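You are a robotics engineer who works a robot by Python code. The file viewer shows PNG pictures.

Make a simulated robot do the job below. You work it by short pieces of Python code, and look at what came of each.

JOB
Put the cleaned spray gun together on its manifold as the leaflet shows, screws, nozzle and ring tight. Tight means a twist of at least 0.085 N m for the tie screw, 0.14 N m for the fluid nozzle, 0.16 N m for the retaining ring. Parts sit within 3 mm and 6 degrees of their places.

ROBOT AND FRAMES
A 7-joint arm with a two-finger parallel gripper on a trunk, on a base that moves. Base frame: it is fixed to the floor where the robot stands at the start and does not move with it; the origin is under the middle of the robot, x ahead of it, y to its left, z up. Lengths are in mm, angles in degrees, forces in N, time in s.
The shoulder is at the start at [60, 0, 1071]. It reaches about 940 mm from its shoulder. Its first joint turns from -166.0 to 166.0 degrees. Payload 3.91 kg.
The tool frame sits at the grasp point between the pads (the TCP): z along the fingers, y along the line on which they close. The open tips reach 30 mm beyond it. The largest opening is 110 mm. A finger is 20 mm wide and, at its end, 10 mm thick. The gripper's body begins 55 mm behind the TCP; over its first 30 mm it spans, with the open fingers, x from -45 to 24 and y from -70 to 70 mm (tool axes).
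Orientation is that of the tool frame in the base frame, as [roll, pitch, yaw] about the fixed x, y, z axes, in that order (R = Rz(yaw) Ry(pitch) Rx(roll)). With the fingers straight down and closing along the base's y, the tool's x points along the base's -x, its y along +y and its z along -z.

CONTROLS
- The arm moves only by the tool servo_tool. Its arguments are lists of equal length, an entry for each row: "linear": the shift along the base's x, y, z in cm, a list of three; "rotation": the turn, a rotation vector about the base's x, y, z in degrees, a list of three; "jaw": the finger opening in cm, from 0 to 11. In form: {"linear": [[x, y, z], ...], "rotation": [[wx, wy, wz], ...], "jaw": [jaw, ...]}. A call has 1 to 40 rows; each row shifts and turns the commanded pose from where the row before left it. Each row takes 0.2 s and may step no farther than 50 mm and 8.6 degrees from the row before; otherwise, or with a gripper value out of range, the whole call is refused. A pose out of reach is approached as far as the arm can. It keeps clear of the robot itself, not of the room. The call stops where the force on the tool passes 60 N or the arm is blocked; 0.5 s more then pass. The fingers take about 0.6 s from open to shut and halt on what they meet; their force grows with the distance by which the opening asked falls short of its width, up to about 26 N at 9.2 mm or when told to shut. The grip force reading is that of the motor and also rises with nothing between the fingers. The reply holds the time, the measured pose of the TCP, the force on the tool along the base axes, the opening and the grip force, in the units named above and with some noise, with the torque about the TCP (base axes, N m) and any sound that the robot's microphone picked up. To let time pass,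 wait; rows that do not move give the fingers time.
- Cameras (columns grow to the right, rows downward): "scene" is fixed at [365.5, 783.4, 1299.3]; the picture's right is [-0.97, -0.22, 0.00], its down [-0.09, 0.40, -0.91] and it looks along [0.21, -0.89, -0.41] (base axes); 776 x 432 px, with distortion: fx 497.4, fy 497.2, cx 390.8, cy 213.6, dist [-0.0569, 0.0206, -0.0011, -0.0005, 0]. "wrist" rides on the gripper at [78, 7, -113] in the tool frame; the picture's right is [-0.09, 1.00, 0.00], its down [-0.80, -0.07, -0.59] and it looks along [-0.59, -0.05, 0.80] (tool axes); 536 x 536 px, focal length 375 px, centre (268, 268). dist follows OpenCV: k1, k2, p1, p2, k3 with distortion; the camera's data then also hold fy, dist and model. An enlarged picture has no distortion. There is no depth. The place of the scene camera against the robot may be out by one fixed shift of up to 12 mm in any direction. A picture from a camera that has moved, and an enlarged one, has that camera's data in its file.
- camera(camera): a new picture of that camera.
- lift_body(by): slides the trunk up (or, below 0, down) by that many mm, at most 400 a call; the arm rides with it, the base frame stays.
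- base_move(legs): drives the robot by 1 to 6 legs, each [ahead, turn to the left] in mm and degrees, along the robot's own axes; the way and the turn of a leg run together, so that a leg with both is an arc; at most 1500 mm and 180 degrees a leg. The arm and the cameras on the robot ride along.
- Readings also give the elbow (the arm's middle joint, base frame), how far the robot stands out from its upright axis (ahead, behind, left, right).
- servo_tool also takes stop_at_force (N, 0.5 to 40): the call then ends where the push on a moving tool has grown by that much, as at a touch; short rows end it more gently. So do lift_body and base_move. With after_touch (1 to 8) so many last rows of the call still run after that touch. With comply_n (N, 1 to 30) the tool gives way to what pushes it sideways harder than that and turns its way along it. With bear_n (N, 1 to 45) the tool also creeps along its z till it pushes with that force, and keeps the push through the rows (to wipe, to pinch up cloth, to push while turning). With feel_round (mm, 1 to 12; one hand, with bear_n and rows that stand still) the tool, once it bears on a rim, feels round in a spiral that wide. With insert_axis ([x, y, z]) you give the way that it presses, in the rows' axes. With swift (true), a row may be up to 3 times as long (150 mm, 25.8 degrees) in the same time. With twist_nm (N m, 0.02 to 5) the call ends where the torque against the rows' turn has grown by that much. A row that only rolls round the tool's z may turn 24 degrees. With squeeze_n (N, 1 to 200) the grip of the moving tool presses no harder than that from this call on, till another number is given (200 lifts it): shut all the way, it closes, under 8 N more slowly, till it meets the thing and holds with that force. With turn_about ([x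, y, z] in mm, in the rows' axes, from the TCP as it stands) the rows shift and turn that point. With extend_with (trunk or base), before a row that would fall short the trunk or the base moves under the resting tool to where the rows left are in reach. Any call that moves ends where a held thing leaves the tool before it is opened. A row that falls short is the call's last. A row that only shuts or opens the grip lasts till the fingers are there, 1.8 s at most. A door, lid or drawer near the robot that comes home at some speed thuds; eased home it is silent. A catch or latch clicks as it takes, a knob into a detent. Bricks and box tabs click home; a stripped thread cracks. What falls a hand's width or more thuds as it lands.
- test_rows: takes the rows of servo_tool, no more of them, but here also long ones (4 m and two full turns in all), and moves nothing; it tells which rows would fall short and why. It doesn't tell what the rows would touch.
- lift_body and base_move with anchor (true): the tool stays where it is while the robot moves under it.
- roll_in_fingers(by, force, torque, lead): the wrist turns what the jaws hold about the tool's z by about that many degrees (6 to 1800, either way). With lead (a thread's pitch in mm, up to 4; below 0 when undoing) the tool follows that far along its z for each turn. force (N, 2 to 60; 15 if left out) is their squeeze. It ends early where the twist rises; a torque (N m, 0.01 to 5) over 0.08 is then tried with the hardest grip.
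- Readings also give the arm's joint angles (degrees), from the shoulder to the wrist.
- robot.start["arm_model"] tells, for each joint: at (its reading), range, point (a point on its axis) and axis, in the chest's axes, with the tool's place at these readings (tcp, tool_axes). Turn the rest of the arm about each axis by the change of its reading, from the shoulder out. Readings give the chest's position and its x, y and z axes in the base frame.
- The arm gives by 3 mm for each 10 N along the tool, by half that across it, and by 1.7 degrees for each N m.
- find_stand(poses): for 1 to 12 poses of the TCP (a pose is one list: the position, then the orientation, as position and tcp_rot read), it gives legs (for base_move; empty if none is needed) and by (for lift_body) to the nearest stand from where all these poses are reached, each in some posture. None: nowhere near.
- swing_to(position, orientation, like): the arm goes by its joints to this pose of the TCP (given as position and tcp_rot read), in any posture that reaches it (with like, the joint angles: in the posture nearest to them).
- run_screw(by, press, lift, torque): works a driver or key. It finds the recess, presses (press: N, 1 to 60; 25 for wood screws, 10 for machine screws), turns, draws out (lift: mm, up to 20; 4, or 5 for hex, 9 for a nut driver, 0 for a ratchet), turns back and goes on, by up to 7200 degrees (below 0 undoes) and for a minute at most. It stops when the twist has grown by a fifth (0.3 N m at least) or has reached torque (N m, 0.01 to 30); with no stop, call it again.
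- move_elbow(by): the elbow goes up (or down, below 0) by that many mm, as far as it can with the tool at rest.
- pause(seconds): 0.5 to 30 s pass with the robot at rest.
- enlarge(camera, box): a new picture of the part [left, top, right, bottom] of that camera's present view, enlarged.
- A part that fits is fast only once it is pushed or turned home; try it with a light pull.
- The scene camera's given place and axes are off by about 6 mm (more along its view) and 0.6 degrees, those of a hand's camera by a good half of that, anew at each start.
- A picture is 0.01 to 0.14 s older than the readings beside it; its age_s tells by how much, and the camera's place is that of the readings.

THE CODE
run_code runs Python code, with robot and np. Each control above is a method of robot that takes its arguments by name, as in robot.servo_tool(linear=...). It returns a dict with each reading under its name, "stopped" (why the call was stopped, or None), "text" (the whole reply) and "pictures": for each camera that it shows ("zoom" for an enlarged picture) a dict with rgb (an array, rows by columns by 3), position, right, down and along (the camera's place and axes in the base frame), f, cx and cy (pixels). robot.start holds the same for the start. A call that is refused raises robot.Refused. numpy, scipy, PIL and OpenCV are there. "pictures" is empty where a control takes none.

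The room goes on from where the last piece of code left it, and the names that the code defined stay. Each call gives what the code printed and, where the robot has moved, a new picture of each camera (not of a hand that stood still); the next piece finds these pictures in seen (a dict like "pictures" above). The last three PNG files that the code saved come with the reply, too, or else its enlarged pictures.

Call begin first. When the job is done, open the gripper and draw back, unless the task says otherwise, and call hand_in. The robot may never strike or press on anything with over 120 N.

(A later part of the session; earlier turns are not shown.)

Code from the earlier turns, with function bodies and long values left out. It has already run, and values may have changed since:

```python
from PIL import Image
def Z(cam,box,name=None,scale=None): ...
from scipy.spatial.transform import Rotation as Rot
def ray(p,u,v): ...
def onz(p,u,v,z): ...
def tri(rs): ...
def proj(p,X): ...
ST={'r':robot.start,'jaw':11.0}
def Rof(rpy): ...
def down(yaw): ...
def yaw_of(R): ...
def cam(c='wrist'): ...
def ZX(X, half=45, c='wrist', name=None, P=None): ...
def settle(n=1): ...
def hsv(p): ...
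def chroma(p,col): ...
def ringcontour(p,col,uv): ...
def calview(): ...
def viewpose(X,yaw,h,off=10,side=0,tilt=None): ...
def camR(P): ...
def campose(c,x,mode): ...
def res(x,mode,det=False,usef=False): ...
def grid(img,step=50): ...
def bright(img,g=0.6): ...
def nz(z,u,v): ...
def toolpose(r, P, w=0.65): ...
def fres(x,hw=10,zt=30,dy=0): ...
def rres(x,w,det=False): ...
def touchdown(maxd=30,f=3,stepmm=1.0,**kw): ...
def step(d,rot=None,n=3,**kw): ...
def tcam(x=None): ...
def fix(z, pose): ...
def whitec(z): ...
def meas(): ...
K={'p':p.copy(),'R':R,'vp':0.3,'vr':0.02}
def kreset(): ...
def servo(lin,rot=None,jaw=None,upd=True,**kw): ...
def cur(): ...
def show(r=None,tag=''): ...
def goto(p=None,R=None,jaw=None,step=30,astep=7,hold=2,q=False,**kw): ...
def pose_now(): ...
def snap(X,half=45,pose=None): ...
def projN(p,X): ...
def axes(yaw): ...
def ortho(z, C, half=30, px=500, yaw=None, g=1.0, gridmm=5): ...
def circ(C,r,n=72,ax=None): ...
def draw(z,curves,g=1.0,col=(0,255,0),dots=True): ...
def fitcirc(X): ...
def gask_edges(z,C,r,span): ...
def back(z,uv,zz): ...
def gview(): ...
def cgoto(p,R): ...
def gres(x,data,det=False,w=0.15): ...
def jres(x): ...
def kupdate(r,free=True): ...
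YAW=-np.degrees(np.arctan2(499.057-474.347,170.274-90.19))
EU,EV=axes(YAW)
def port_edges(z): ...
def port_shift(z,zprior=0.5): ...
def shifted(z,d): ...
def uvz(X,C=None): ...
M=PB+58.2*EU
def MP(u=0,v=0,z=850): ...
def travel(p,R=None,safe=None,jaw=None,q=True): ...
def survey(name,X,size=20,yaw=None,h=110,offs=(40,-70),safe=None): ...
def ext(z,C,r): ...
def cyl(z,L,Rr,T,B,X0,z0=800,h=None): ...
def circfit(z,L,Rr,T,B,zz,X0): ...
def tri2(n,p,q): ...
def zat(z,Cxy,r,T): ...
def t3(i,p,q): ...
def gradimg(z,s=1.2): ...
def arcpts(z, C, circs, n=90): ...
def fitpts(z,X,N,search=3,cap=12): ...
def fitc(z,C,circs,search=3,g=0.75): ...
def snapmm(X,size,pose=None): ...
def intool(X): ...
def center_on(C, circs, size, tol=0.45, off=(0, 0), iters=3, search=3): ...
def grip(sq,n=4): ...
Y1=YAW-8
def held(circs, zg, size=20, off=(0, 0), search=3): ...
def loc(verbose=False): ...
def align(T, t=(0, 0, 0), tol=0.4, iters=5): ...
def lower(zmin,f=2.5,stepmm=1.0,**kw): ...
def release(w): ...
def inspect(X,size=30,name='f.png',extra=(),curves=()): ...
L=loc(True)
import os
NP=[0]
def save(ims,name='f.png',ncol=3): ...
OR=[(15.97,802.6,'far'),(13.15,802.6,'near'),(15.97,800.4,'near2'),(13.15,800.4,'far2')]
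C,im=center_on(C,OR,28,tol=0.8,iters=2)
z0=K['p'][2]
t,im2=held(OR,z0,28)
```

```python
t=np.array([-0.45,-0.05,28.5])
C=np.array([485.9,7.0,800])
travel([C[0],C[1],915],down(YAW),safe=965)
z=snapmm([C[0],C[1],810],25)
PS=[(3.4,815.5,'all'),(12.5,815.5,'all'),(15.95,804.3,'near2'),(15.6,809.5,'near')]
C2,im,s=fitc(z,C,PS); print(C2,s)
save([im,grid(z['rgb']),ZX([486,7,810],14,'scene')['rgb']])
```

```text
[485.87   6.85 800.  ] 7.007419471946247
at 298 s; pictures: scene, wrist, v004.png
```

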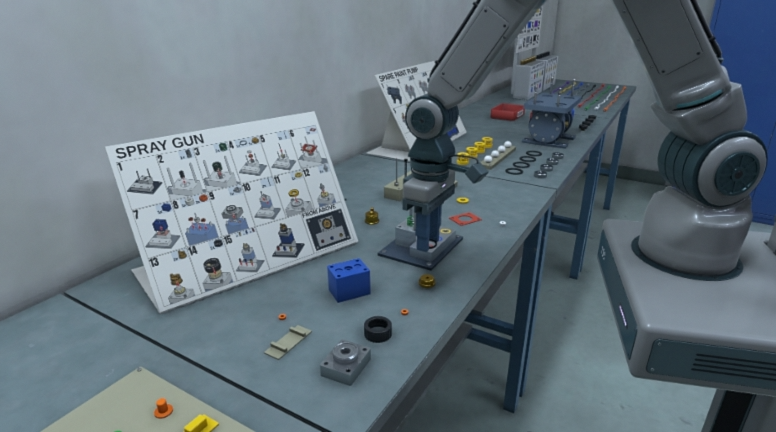

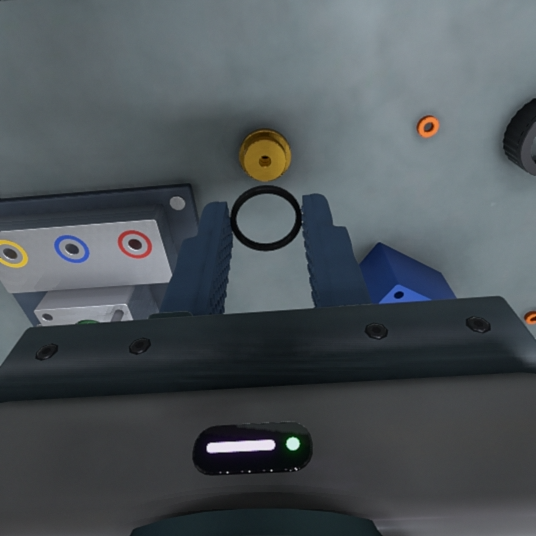

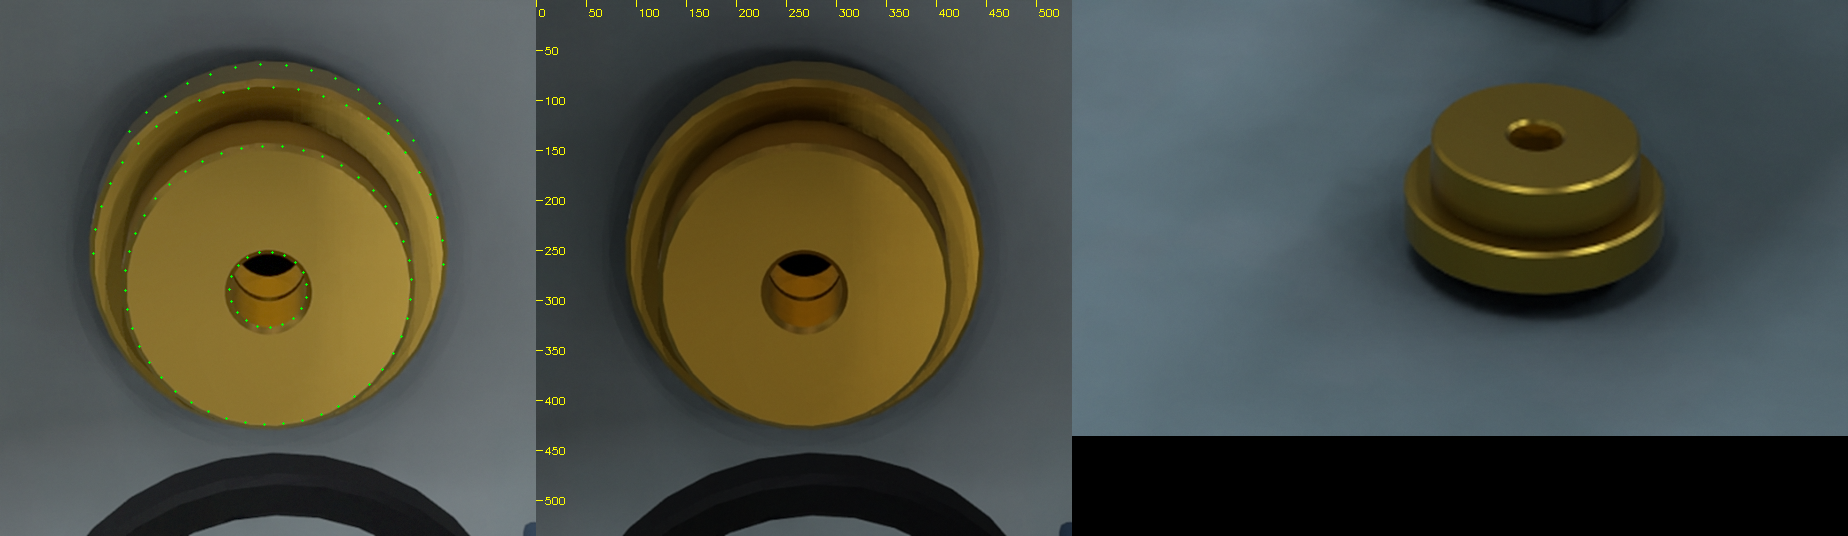

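```python
goto([C2[0]-0.4,C2[1],849],step=15)
PS=[(3.85,815.5,'all'),(12.5,815.5,'near2'),(15.95,803.8,'near2')]
C3,im=center_on(C2,PS,25,tol=0.35,off=t[:2],iters=5,search=2)
save([im,ZX([486,7,815],14,'scene')['rgb']])
```

```text
t 299.4 p [483.8, 6.8, 849.7] K [484.8   6.9 849.1] yaw -17.1 tilt(0.1,0.1) F [-0.05, 0.27, -0.2] T [0.04, -0.01, -0.01] w 31.5 g 8.2 
  seen [487.69   5.68] err [ 2.44 -1.02] score 5.9
  seen [485.61   6.79] err [-2.08  1.11] score 7.0
  seen [484.55   7.27] err [-1.06  0.48] score 4.9
  seen [485.51   6.77] err [ 0.96 -0.5 ] score 4.9
  seen [487.26   6.12] err [ 1.75 -0.65] score 5.2
at 303 s; pictures: scene, wrist, v005.png
```

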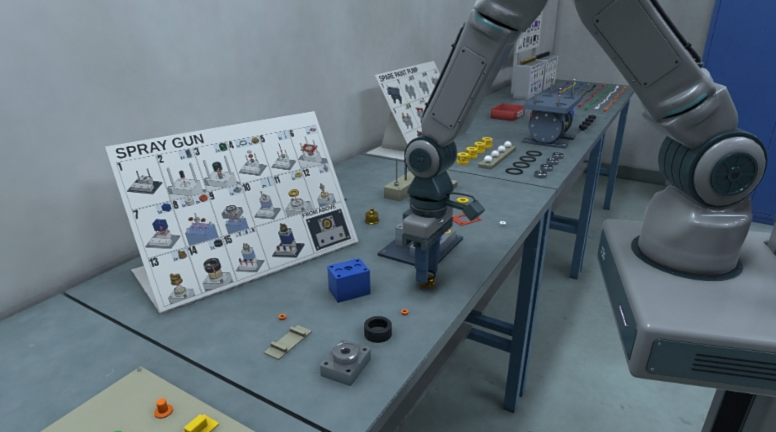

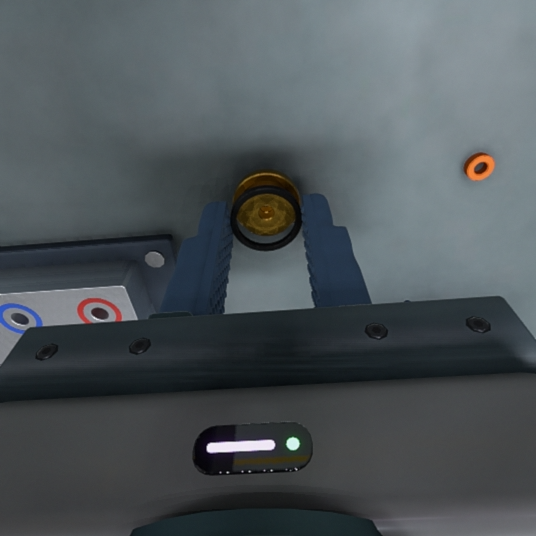

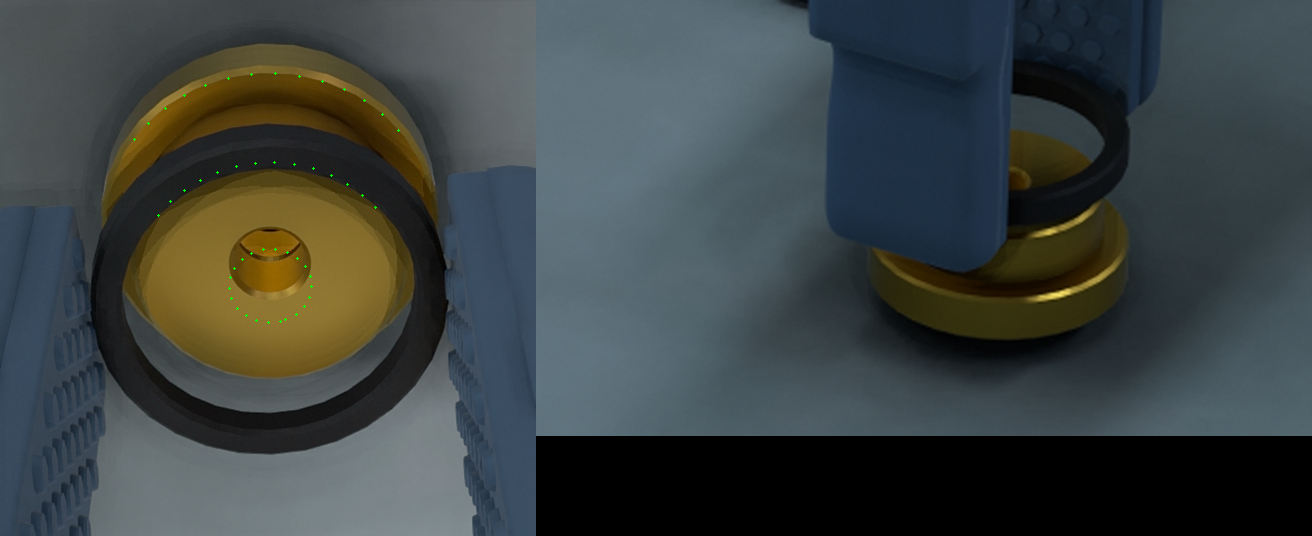

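```python
PS=[(3.85,815.5,'all'),(3.85,815.5,'all'),(12.7,815.2,'far2'),(15.95,803.8,'near2')]
C3,im=center_on(np.array([485.,7,800]),PS,25,tol=0.35,off=t[:2],iters=4,search=2)
save([im,ZX([486,7,815],14,'scene')['rgb']])
```

```text
seen [484.99   6.99] err [-0.52  0.22] score 8.4
  seen [485.61   7.28] err [0.62 0.29] score 8.6
  seen [485.07   7.31] err [-0.54  0.03] score 8.5
  seen [485.73   7.45] err [0.66 0.14] score 9.2
at 306 s; pictures: scene, wrist, v006.png
```

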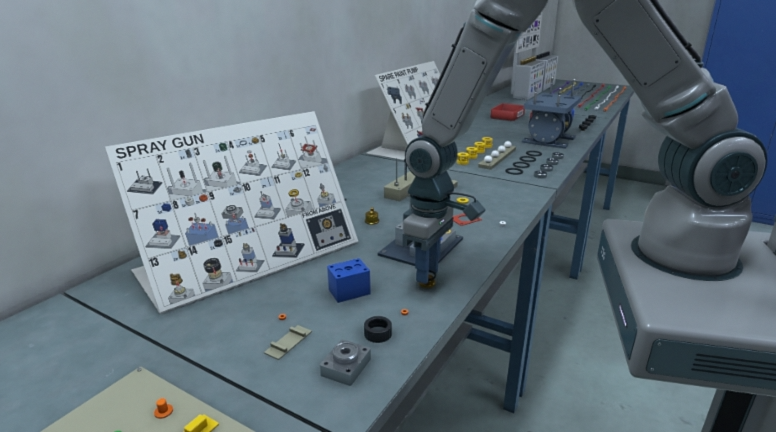

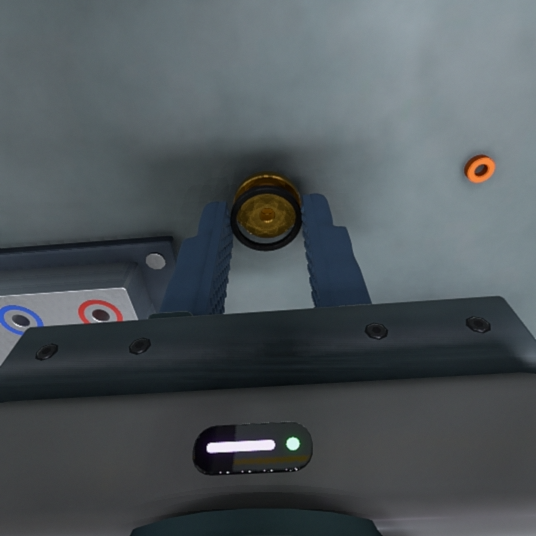

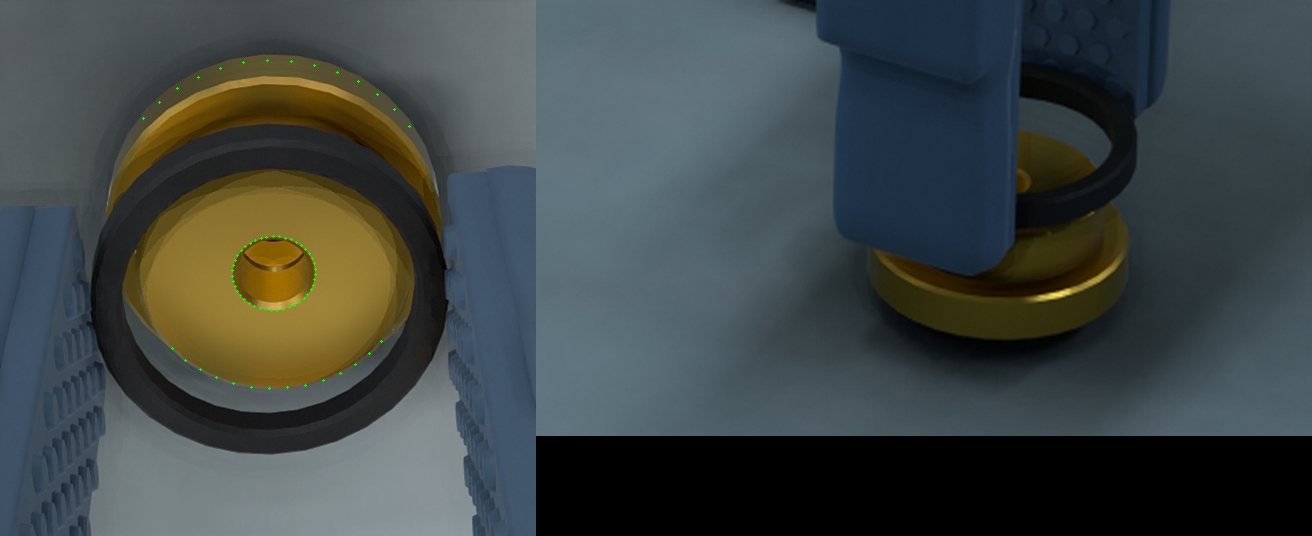

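```python
step([0.3,0.2,-2],upd=False)
z=snapmm([485.4,7.3,815],25); C4,im,s=fitc(z,C3,PS,2); print(intool([C4[0],C4[1],815.5]))
lower(837,2.0,0.7)
z=snapmm([485.4,7.3,815],25); C4,im2,s=fitc(z,C3,PS,2); print(intool([C4[0],C4[1],815.5]))
save([im,im2,ZX([486,7,815],14,'scene')['rgb']])
```

```text
[-0.016 -0.467 31.64 ]
lower TOUCH t 310.1 p [484.9, 7.7, 840.8] K [485.    7.7 840. ] yaw -17.1 tilt(0.1,-0.0) F [0.74, 0.01, -0.14] T [-0.03, 0.0, 0.0] w 31.5 g 7.8 
[-0.701 -0.609 24.459]
at 310 s; pictures: scene, wrist, v007.png
```

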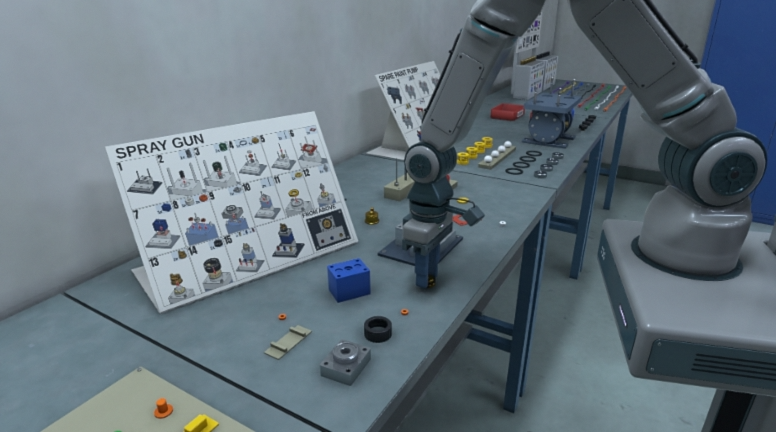

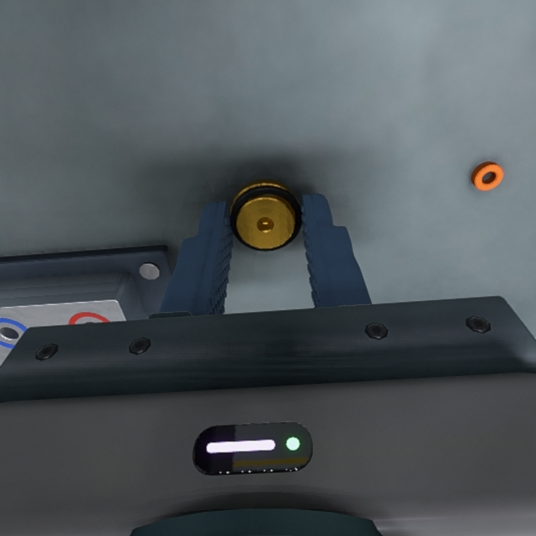

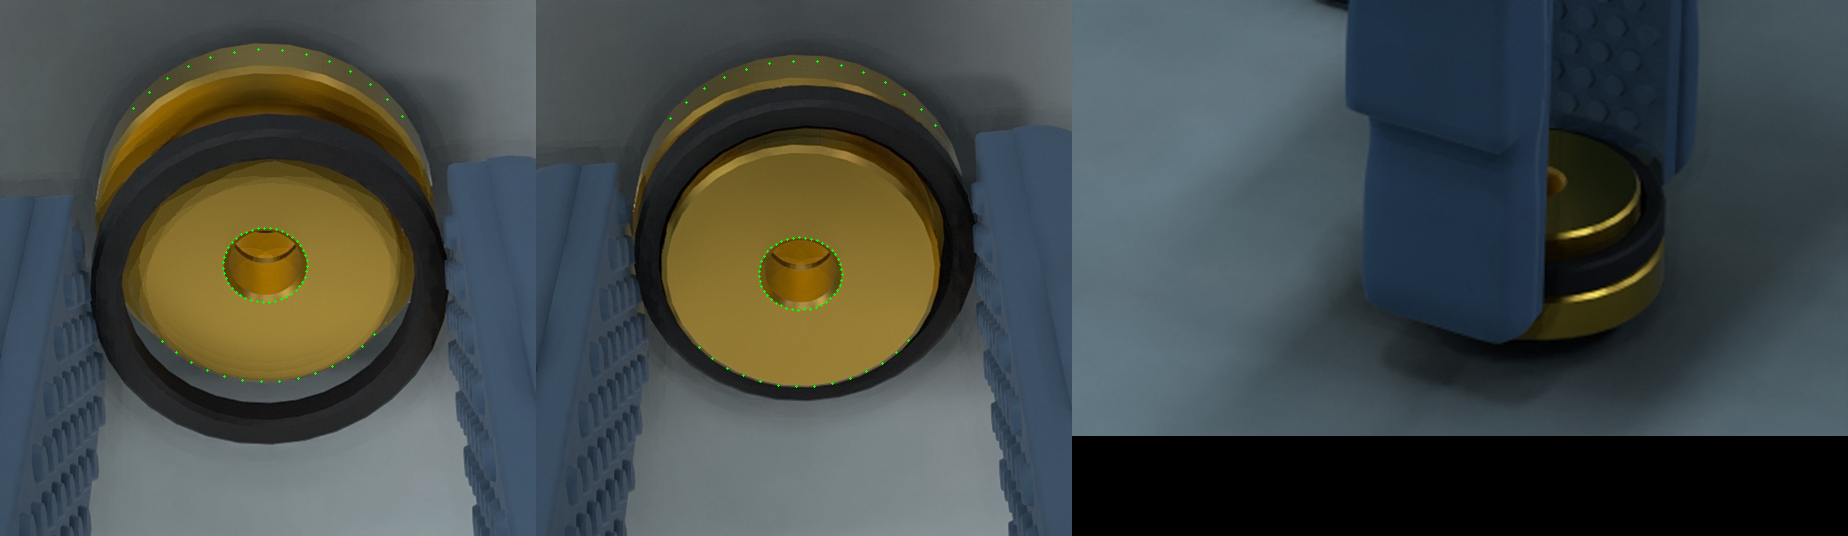

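```python
release(4.2)
goto([K['p'][0],K['p'][1],834],q=True)
PS2=[(3.85,815.5,'all'),(3.85,815.5,'all'),(12.7,815.2,'far2'),(15.95,803.2,'near2')]
C4,im=center_on(C4,PS2,25,tol=0.6,iters=2,search=2)
sc=ZX([486,7,815],14,'scene')['rgb']
servo([[0,0,0]]*3,jaw=3.7)
grip(10); zg=K['p'][2]
goto([K['p'][0],K['p'][1],zg+40],step=10)
t,im2=held(PS2,zg,25,search=2)
save([im,im2,sc,ZX(K['p']-[0,0,30],14,'scene')['rgb']],ncol=2)
```

```text
seen [485.25   6.67] err [ 0.23 -0.74] score 9.4
  seen [485.54   5.98] err [ 0.29 -0.69] score 9.2
grip t 317.2 p [485.5, 7.0, 833.9] K [485.2   6.7 833.5] yaw -17.1 tilt(-0.1,0.4) F [-0.14, 0.05, -0.25] T [0.04, 0.02, -0.03] w 31.6 g 10.5 
 t 318.5 p [485.1, 5.8, 873.9] K [485.4   6.5 873.7] yaw -17.1 tilt(-0.1,0.4) F [-0.5, 0.24, -0.66] T [0.02, -0.02, -0.01] w 31.6 g 10.4 
held at [-0.97 -0.05 18.02] score 9.4
at 319 s; pictures: scene, wrist, v008.png
```

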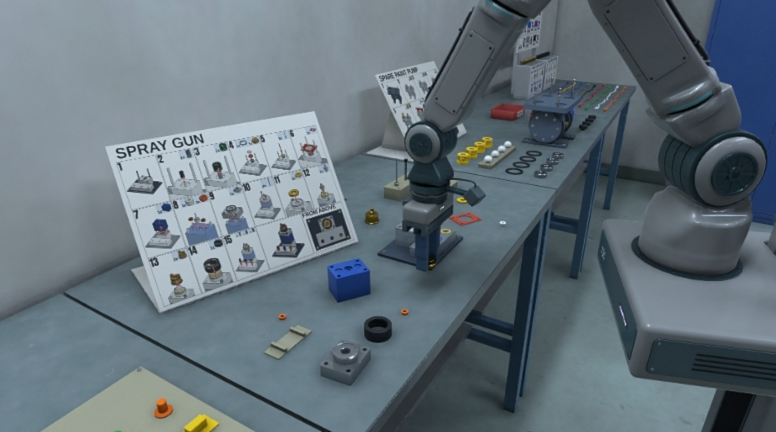

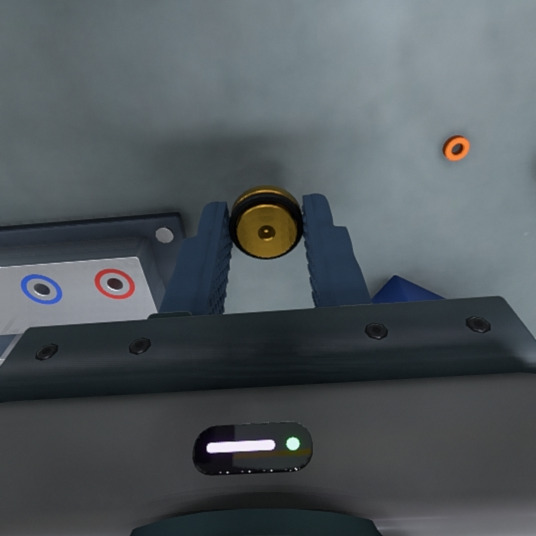

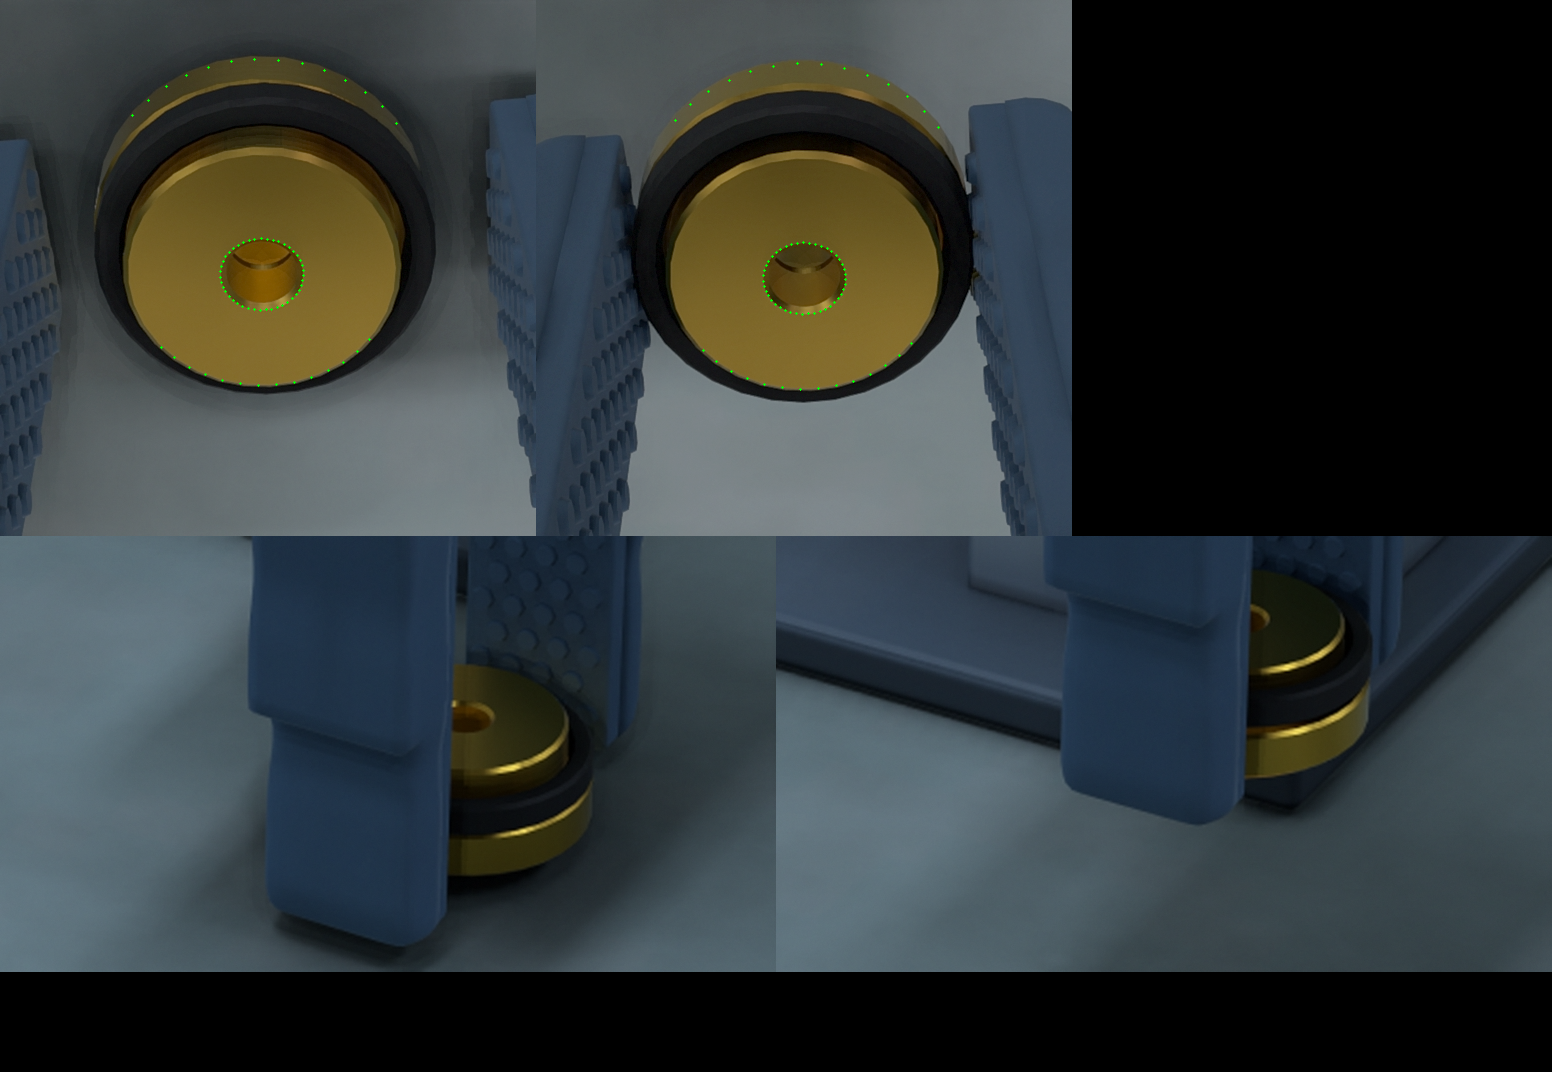

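```python
t=np.array([-0.85,-0.05,18])
travel([M[0],M[1],965],down(Y1),safe=965)
L=align(MP(0.3),t,0.8)
goto([K['p'][0],K['p'][1],900],step=15)
L=align(MP(0.3),t,0.5)
lower(889,2.0,0.7)
L=loc(True); print(uvz(L[0]+L[1].apply(t),M),L[0][2])
z=inspect(MP(z=868),28)
```

```text
loc [ 0.01 -0.9   1.1   1.43  0.02] 3 0.029
  err uv [-1.56  1.51] z 966.1 yaw -7.97
  loc [-0.53  0.22  0.79  1.43  0.03] 3 0.03
  err uv [ 0.84 -0.91] z 965.8 yaw -7.96
  loc [-0.57  0.28  0.97  1.43  0.02] 3 0.028
  err uv [ 0.06 -0.05] z 966.0 yaw -7.97
 t 324.9 p [543.2, -146.0, 899.8] K [ 542.5 -146.9  900. ] yaw -25.2 tilt(0.2,0.0) F [0.09, -0.31, -0.92] T [-0.02, -0.02, 0.01] w 31.5 g 9.2 
  loc [-0.11  0.87  0.52  1.44  0.04] 3 0.028
  err uv [-0.3  -1.19] z 900.6 yaw -7.96
  loc [-0.48  0.83  0.76  1.44  0.05] 3 0.029
  err uv [0.34 0.14] z 900.8 yaw -7.95
lower TOUCH t 328.0 p [541.2, -147.3, 897.8] K [ 541.9 -148.   898. ] yaw -25.3 tilt(0.2,0.0) F [-0.49, -0.16, -0.46] T [0.01, -0.01, 0.01] w 31.5 g 9.0 
  loc [-1.18  0.64  0.15  1.44  0.04] 3 0.03
[ -0.65  -0.54 880.17] 898.1697568369937
at 328 s; pictures: scene, wrist, v009.png
```

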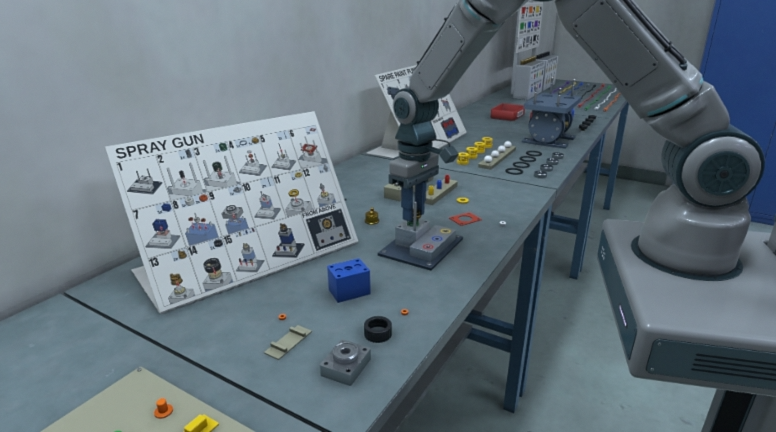

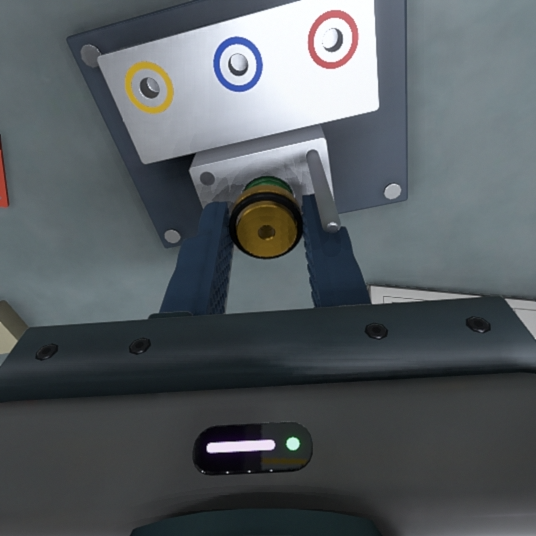

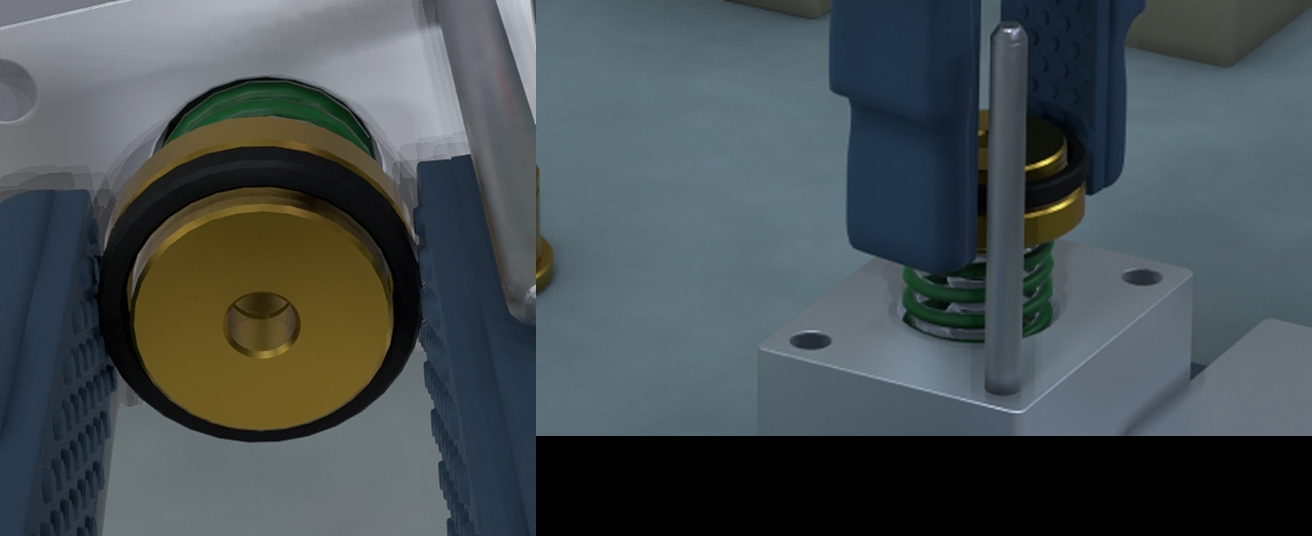

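```python
def where(t):
    L=loc(); X=L[0]+L[1].apply(t); return np.r_[uvz(X,M)[:2],L[0][2].round(2)]
step(0.9*EU+0.5*EV+[0,0,0.7],upd=False); print(where(t))
for i in range(7):
    r=step([0,0,-0.7],upd=False); print(where(t),r['mean force'],r['position'])
    if r['mean force'][2]>2.5: break
```

```text
[  0.3    0.03 898.83]
[  0.38   0.09 898.46] [0.02, 0.16, -0.57] [541.7, -147.2, 896.4]
[  0.47   0.05 897.83] [0.15, 0.15, 1.1] [542.1, -147.5, 896.3]
[  0.57  -0.01 897.51] [0.32, -0.25, 2.15] [542.2, -147.6, 896.0]
[  0.54  -0.05 897.18] [0.2, -0.36, 2.46] [541.9, -148.0, 896.0]
[  0.55  -0.1  896.78] [0.47, -0.11, 2.28] [542.4, -148.1, 895.7]
[  0.87  -0.22 896.33] [0.66, -0.36, 2.72] [542.6, -148.2, 895.5]
at 334 s; pictures: scene, wrist, 791_zoom.png, 792_zoom.png, 793_zoom.png
```

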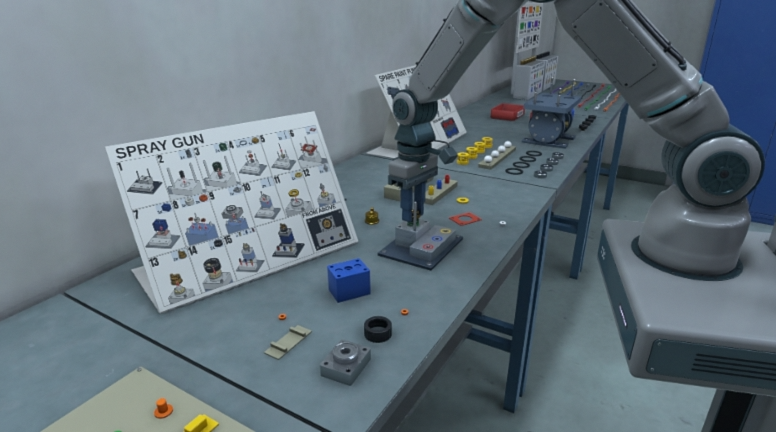

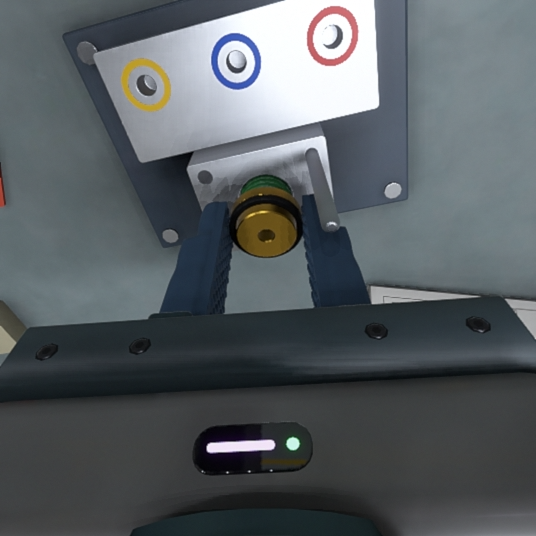

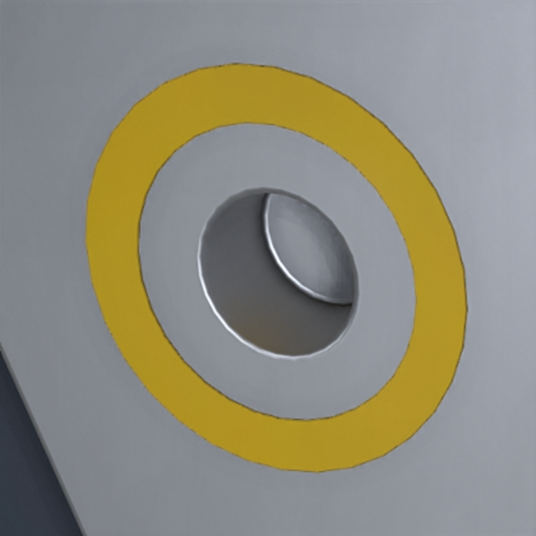

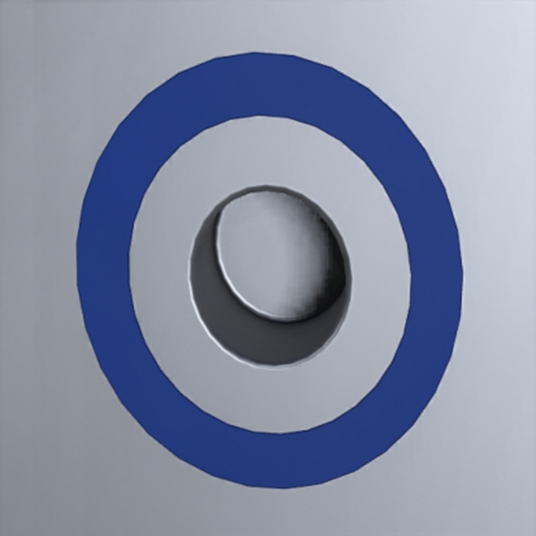

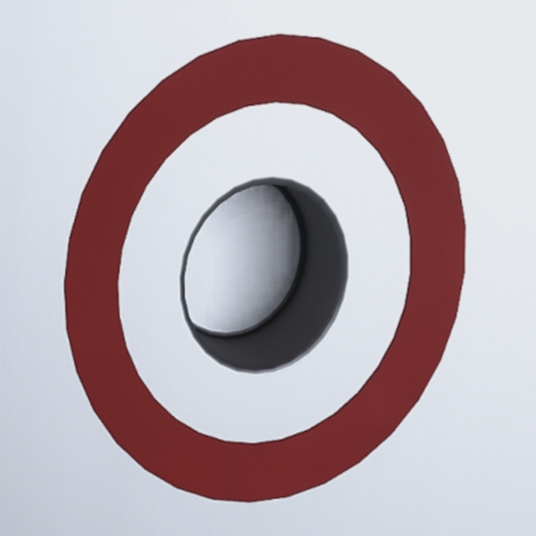

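```python
z=inspect(MP(z=868),28)
```

```text
at 334 s; pictures: v010.png
```

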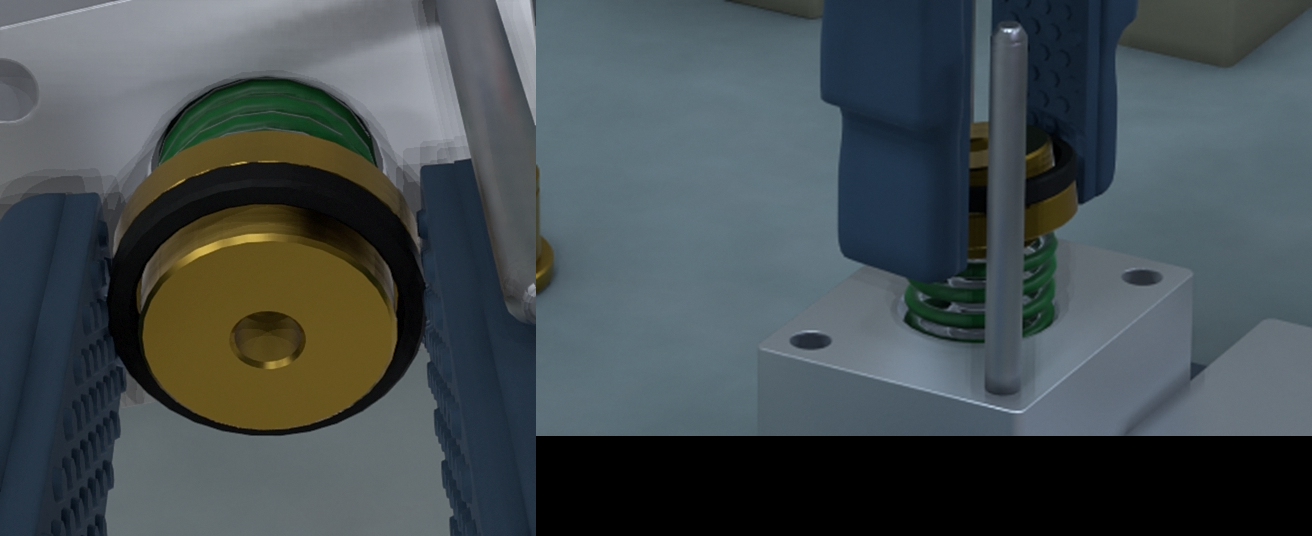

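```python
goto([K['p'][0],K['p'][1],910],step=3)
goto([K['p'][0],K['p'][1],985],step=15)
L=loc(True); z=snapmm(MP(z=858),22,L)
GS2=[(12.6,861.9,'far'),(10.05,861.9,'all')]; SS2=[(5.7,861.9,'far'),(3.85,861.9,'all')]
a,im,s=fitc(z,M,GS2,2); b,im2,s2=fitc(z,M,SS2,2); print(uvz(a,M),uvz(b,M))
save([im,im2,ZX(MP(z=858),12,'scene')['rgb']])
travel([430,130,1080],down(85),safe=1050)
Rt=Rot.from_euler('x',45,degrees=True)*down(85)
print(Rt.as_matrix()[:,2])
goto([430,170,1100],Rt,astep=5)
X=K['p']+Rt.apply([0,0,30])
save([bright(ZX(X,18,'scene')['rgb'],0.7)])
```

```text
t 336.1 p [541.9, -147.1, 908.9] K [ 542.7 -147.5  909.5] yaw -25.3 tilt(0.2,0.0) F [-0.66, -0.01, -0.73] T [0.0, -0.04, -0.01] w 31.1 g 9.2 
 t 337.8 p [541.2, -146.0, 984.8] K [ 542.4 -147.1  985. ] yaw -25.2 tilt(0.2,-0.1) F [-0.2, -0.24, 0.02] T [0.01, 0.0, 0.03] w 31.1 g 9.1 
  loc [-0.75  0.03  0.25  1.43  0.06] 3 0.03
[ -0.19  -0.19 850.  ] [ -0.8    0.25 850.  ]
[-0.     0.707 -0.707]
 t 344.8 p [430.3, 169.0, 1099.6] K [ 430.1  169.6 1099.9] yaw 82.8 tilt(0.3,40.4) F [0.03, -0.13, -0.5] T [-0.01, -0.05, 0.0] w 31.1 g 9.2
at 345 s; pictures: scene, wrist, v011.png, v012.png
```

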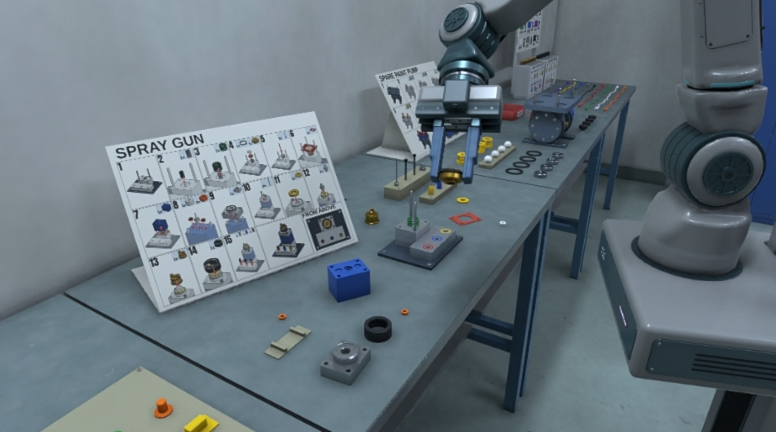

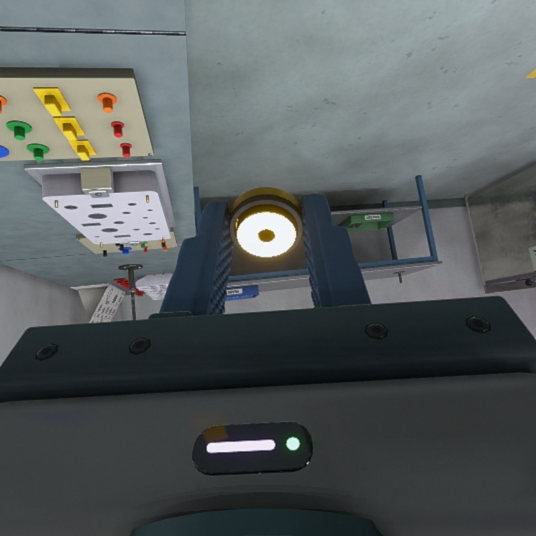

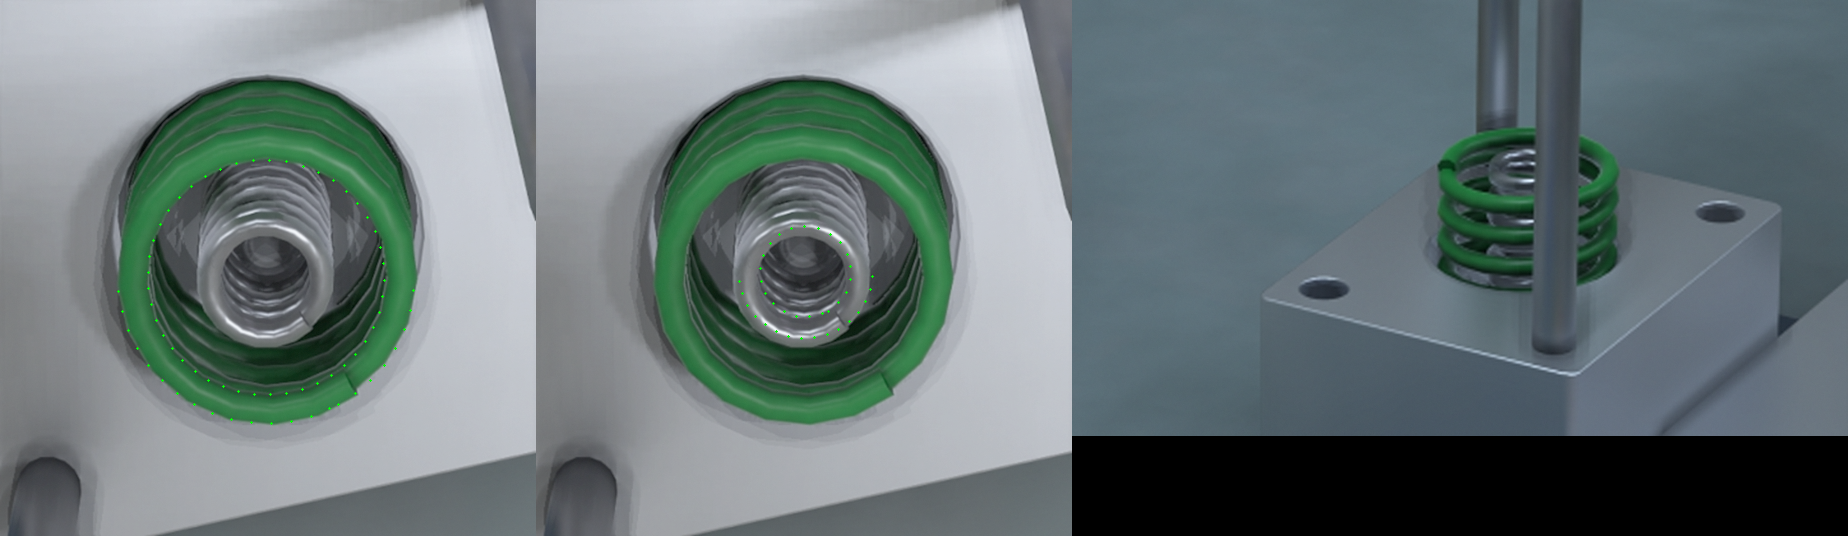

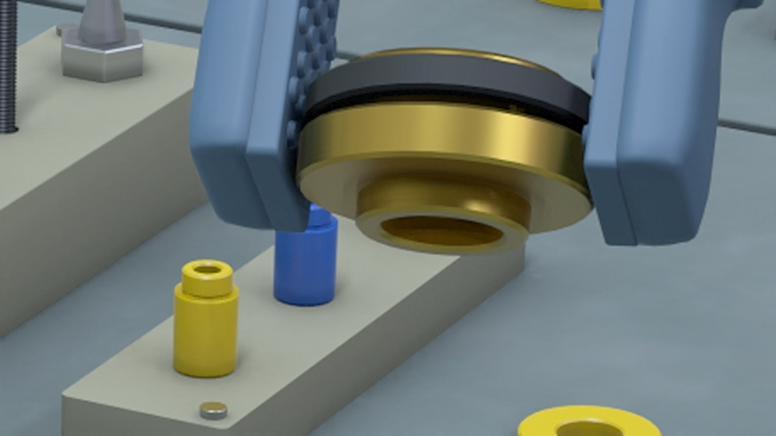

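```python
goto([430,130,1080],down(85),astep=5,q=True)
C=np.array([485.5,7.0,800])
travel([C[0],C[1],845],down(YAW),safe=1000)
lower(830,1.5,0.7)
release(4.2)
goto([K['p'][0],K['p'][1],860],q=True)
z=snapmm([C[0],C[1],810],25); C2,im,s=fitc(z,C,PS2,3); print(C2)
save([im,ZX([486,7,810],12,'scene')['rgb']])
```

```text
lower TOUCH t 356.4 p [486.3, 6.7, 833.8] K [485.5   6.7 834.3] yaw -17.0 tilt(-0.0,0.2) F [0.18, -0.08, 0.52] T [-0.01, -0.02, -0.04] w 30.8 g 8.6 
[487.56   6.36 800.  ]
at 359 s; pictures: scene, wrist, v013.png
```

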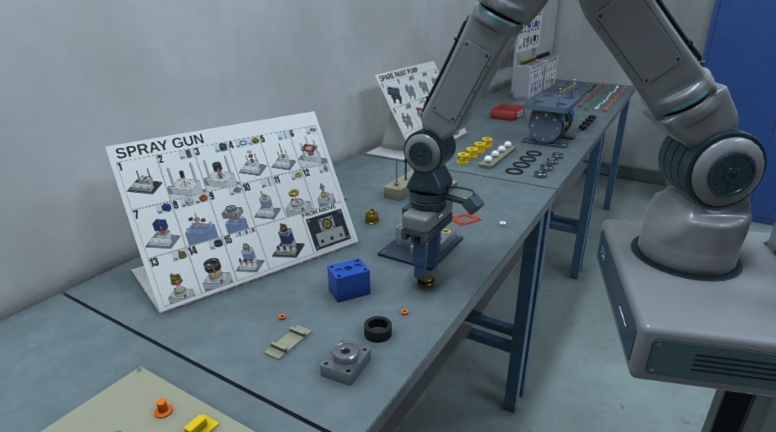

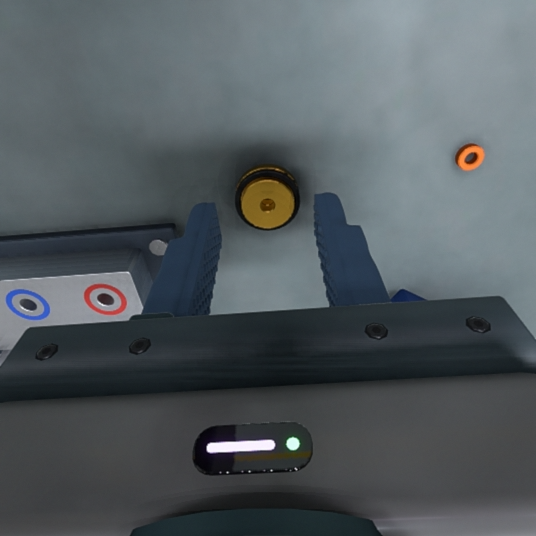

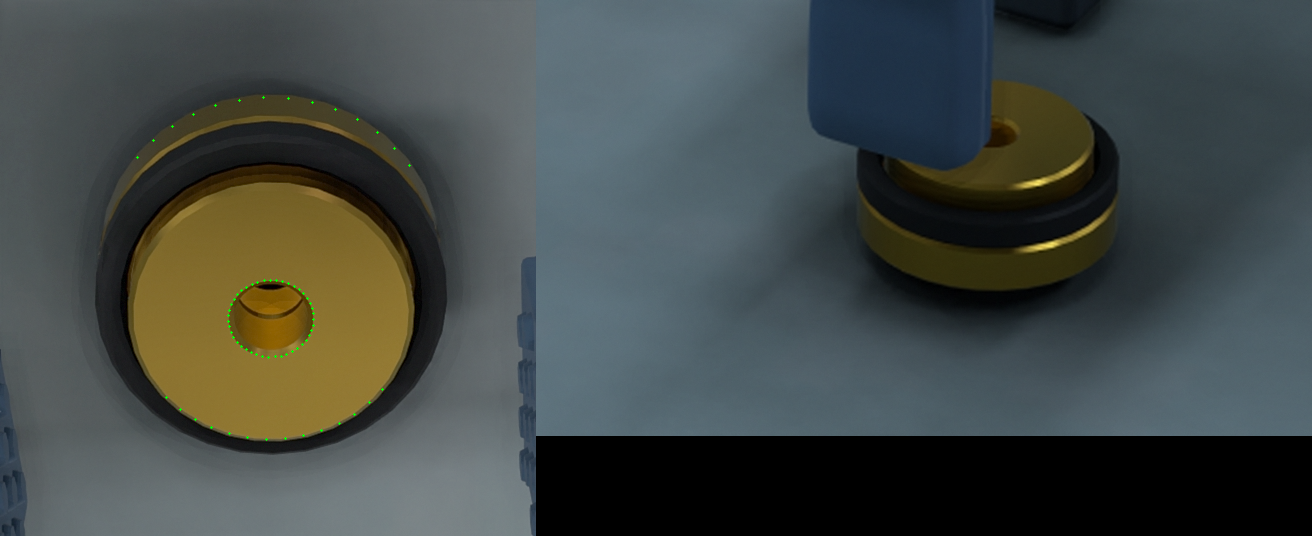

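```python
goto([C2[0],C2[1],834],q=True)
PS2=[(3.85,816,'all'),(3.85,816,'all'),(12.7,815.6,'far2'),(15.95,803.7,'near2')]
C4,im=center_on(C2,PS2,25,tol=0.5,iters=3,search=2)
servo([[0,0,0]]*3,jaw=3.7)
grip(20); zg=K['p'][2]
t0,im1=held(PS2,zg,25,search=2)
goto([K['p'][0],K['p'][1],zg+40],step=10)
t,im2=held(PS2,zg,25,search=2)
save([im,im1,im2])
travel([M[0],M[1],965],down(Y1),safe=965)
T=MP(-0.2,-0.15)
L=align(T,t,0.8)
goto([K['p'][0],K['p'][1],900],step=15)
L=align(T,t,0.4)
sc=ZX(MP(z=866),9,'scene')
save([grid(bright(sc['rgb'],0.7))])
```

```text
seen [488.18   6.2 ] err [ 0.09 -0.1 ] score 9.9
grip t 362.3 p [488.7, 6.0, 832.7] K [488.1   6.3 833.7] yaw -17.0 tilt(-0.0,0.2) F [-0.06, -0.26, 0.07] T [-0.01, -0.01, 0.02] w 30.6 g 18.4 
held at [-0.03 -0.22 17.72] score 9.4
 t 363.7 p [487.3, 4.8, 874.0] K [487.9   6.  873.9] yaw -17.0 tilt(-0.0,0.2) F [0.03, -0.51, -0.47] T [-0.02, 0.03, 0.0] w 30.6 g 17.9 
held at [-0.01 -0.18 17.72] score 9.7
  loc [-0.46  0.24  1.38  1.43 -0.01] 3 0.028
  err uv [ 0.49 -0.58] z 966.9 yaw -7.96
 t 367.9 p [542.4, -147.1, 900.3] K [ 542.2 -147.1  899.9] yaw -25.0 tilt(-0.2,0.1) F [0.09, -0.03, -1.3] T [0.0, 0.0, 0.05] w 30.6 g 17.9 
  loc [-0.94  1.08  0.92  1.44  0.02] 3 0.028
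  err uv [ 1.27 -1.02] z 900.8 yaw -7.94
  loc [-0.32  0.69  1.87  1.44  0.04] 3 0.031
  err uv [-0.72  0.19] z 901.8 yaw -7.92
  loc [-0.76  0.8   1.36  1.44  0.04] 3 0.03
  err uv [0.45 0.03] z 901.3 yaw -7.92
  loc [-0.63  0.36  1.45  1.44  0.04] 3 0.03
  err uv [-0.11  0.39] z 901.3 yaw -7.92
  loc [-0.69  0.08  1.45  1.44  0.04] 3 0.028
  err uv [-0.07  0.4 ] z 901.4 yaw -7.92
at 372 s; pictures: scene, wrist, v014.png, v015.png
```

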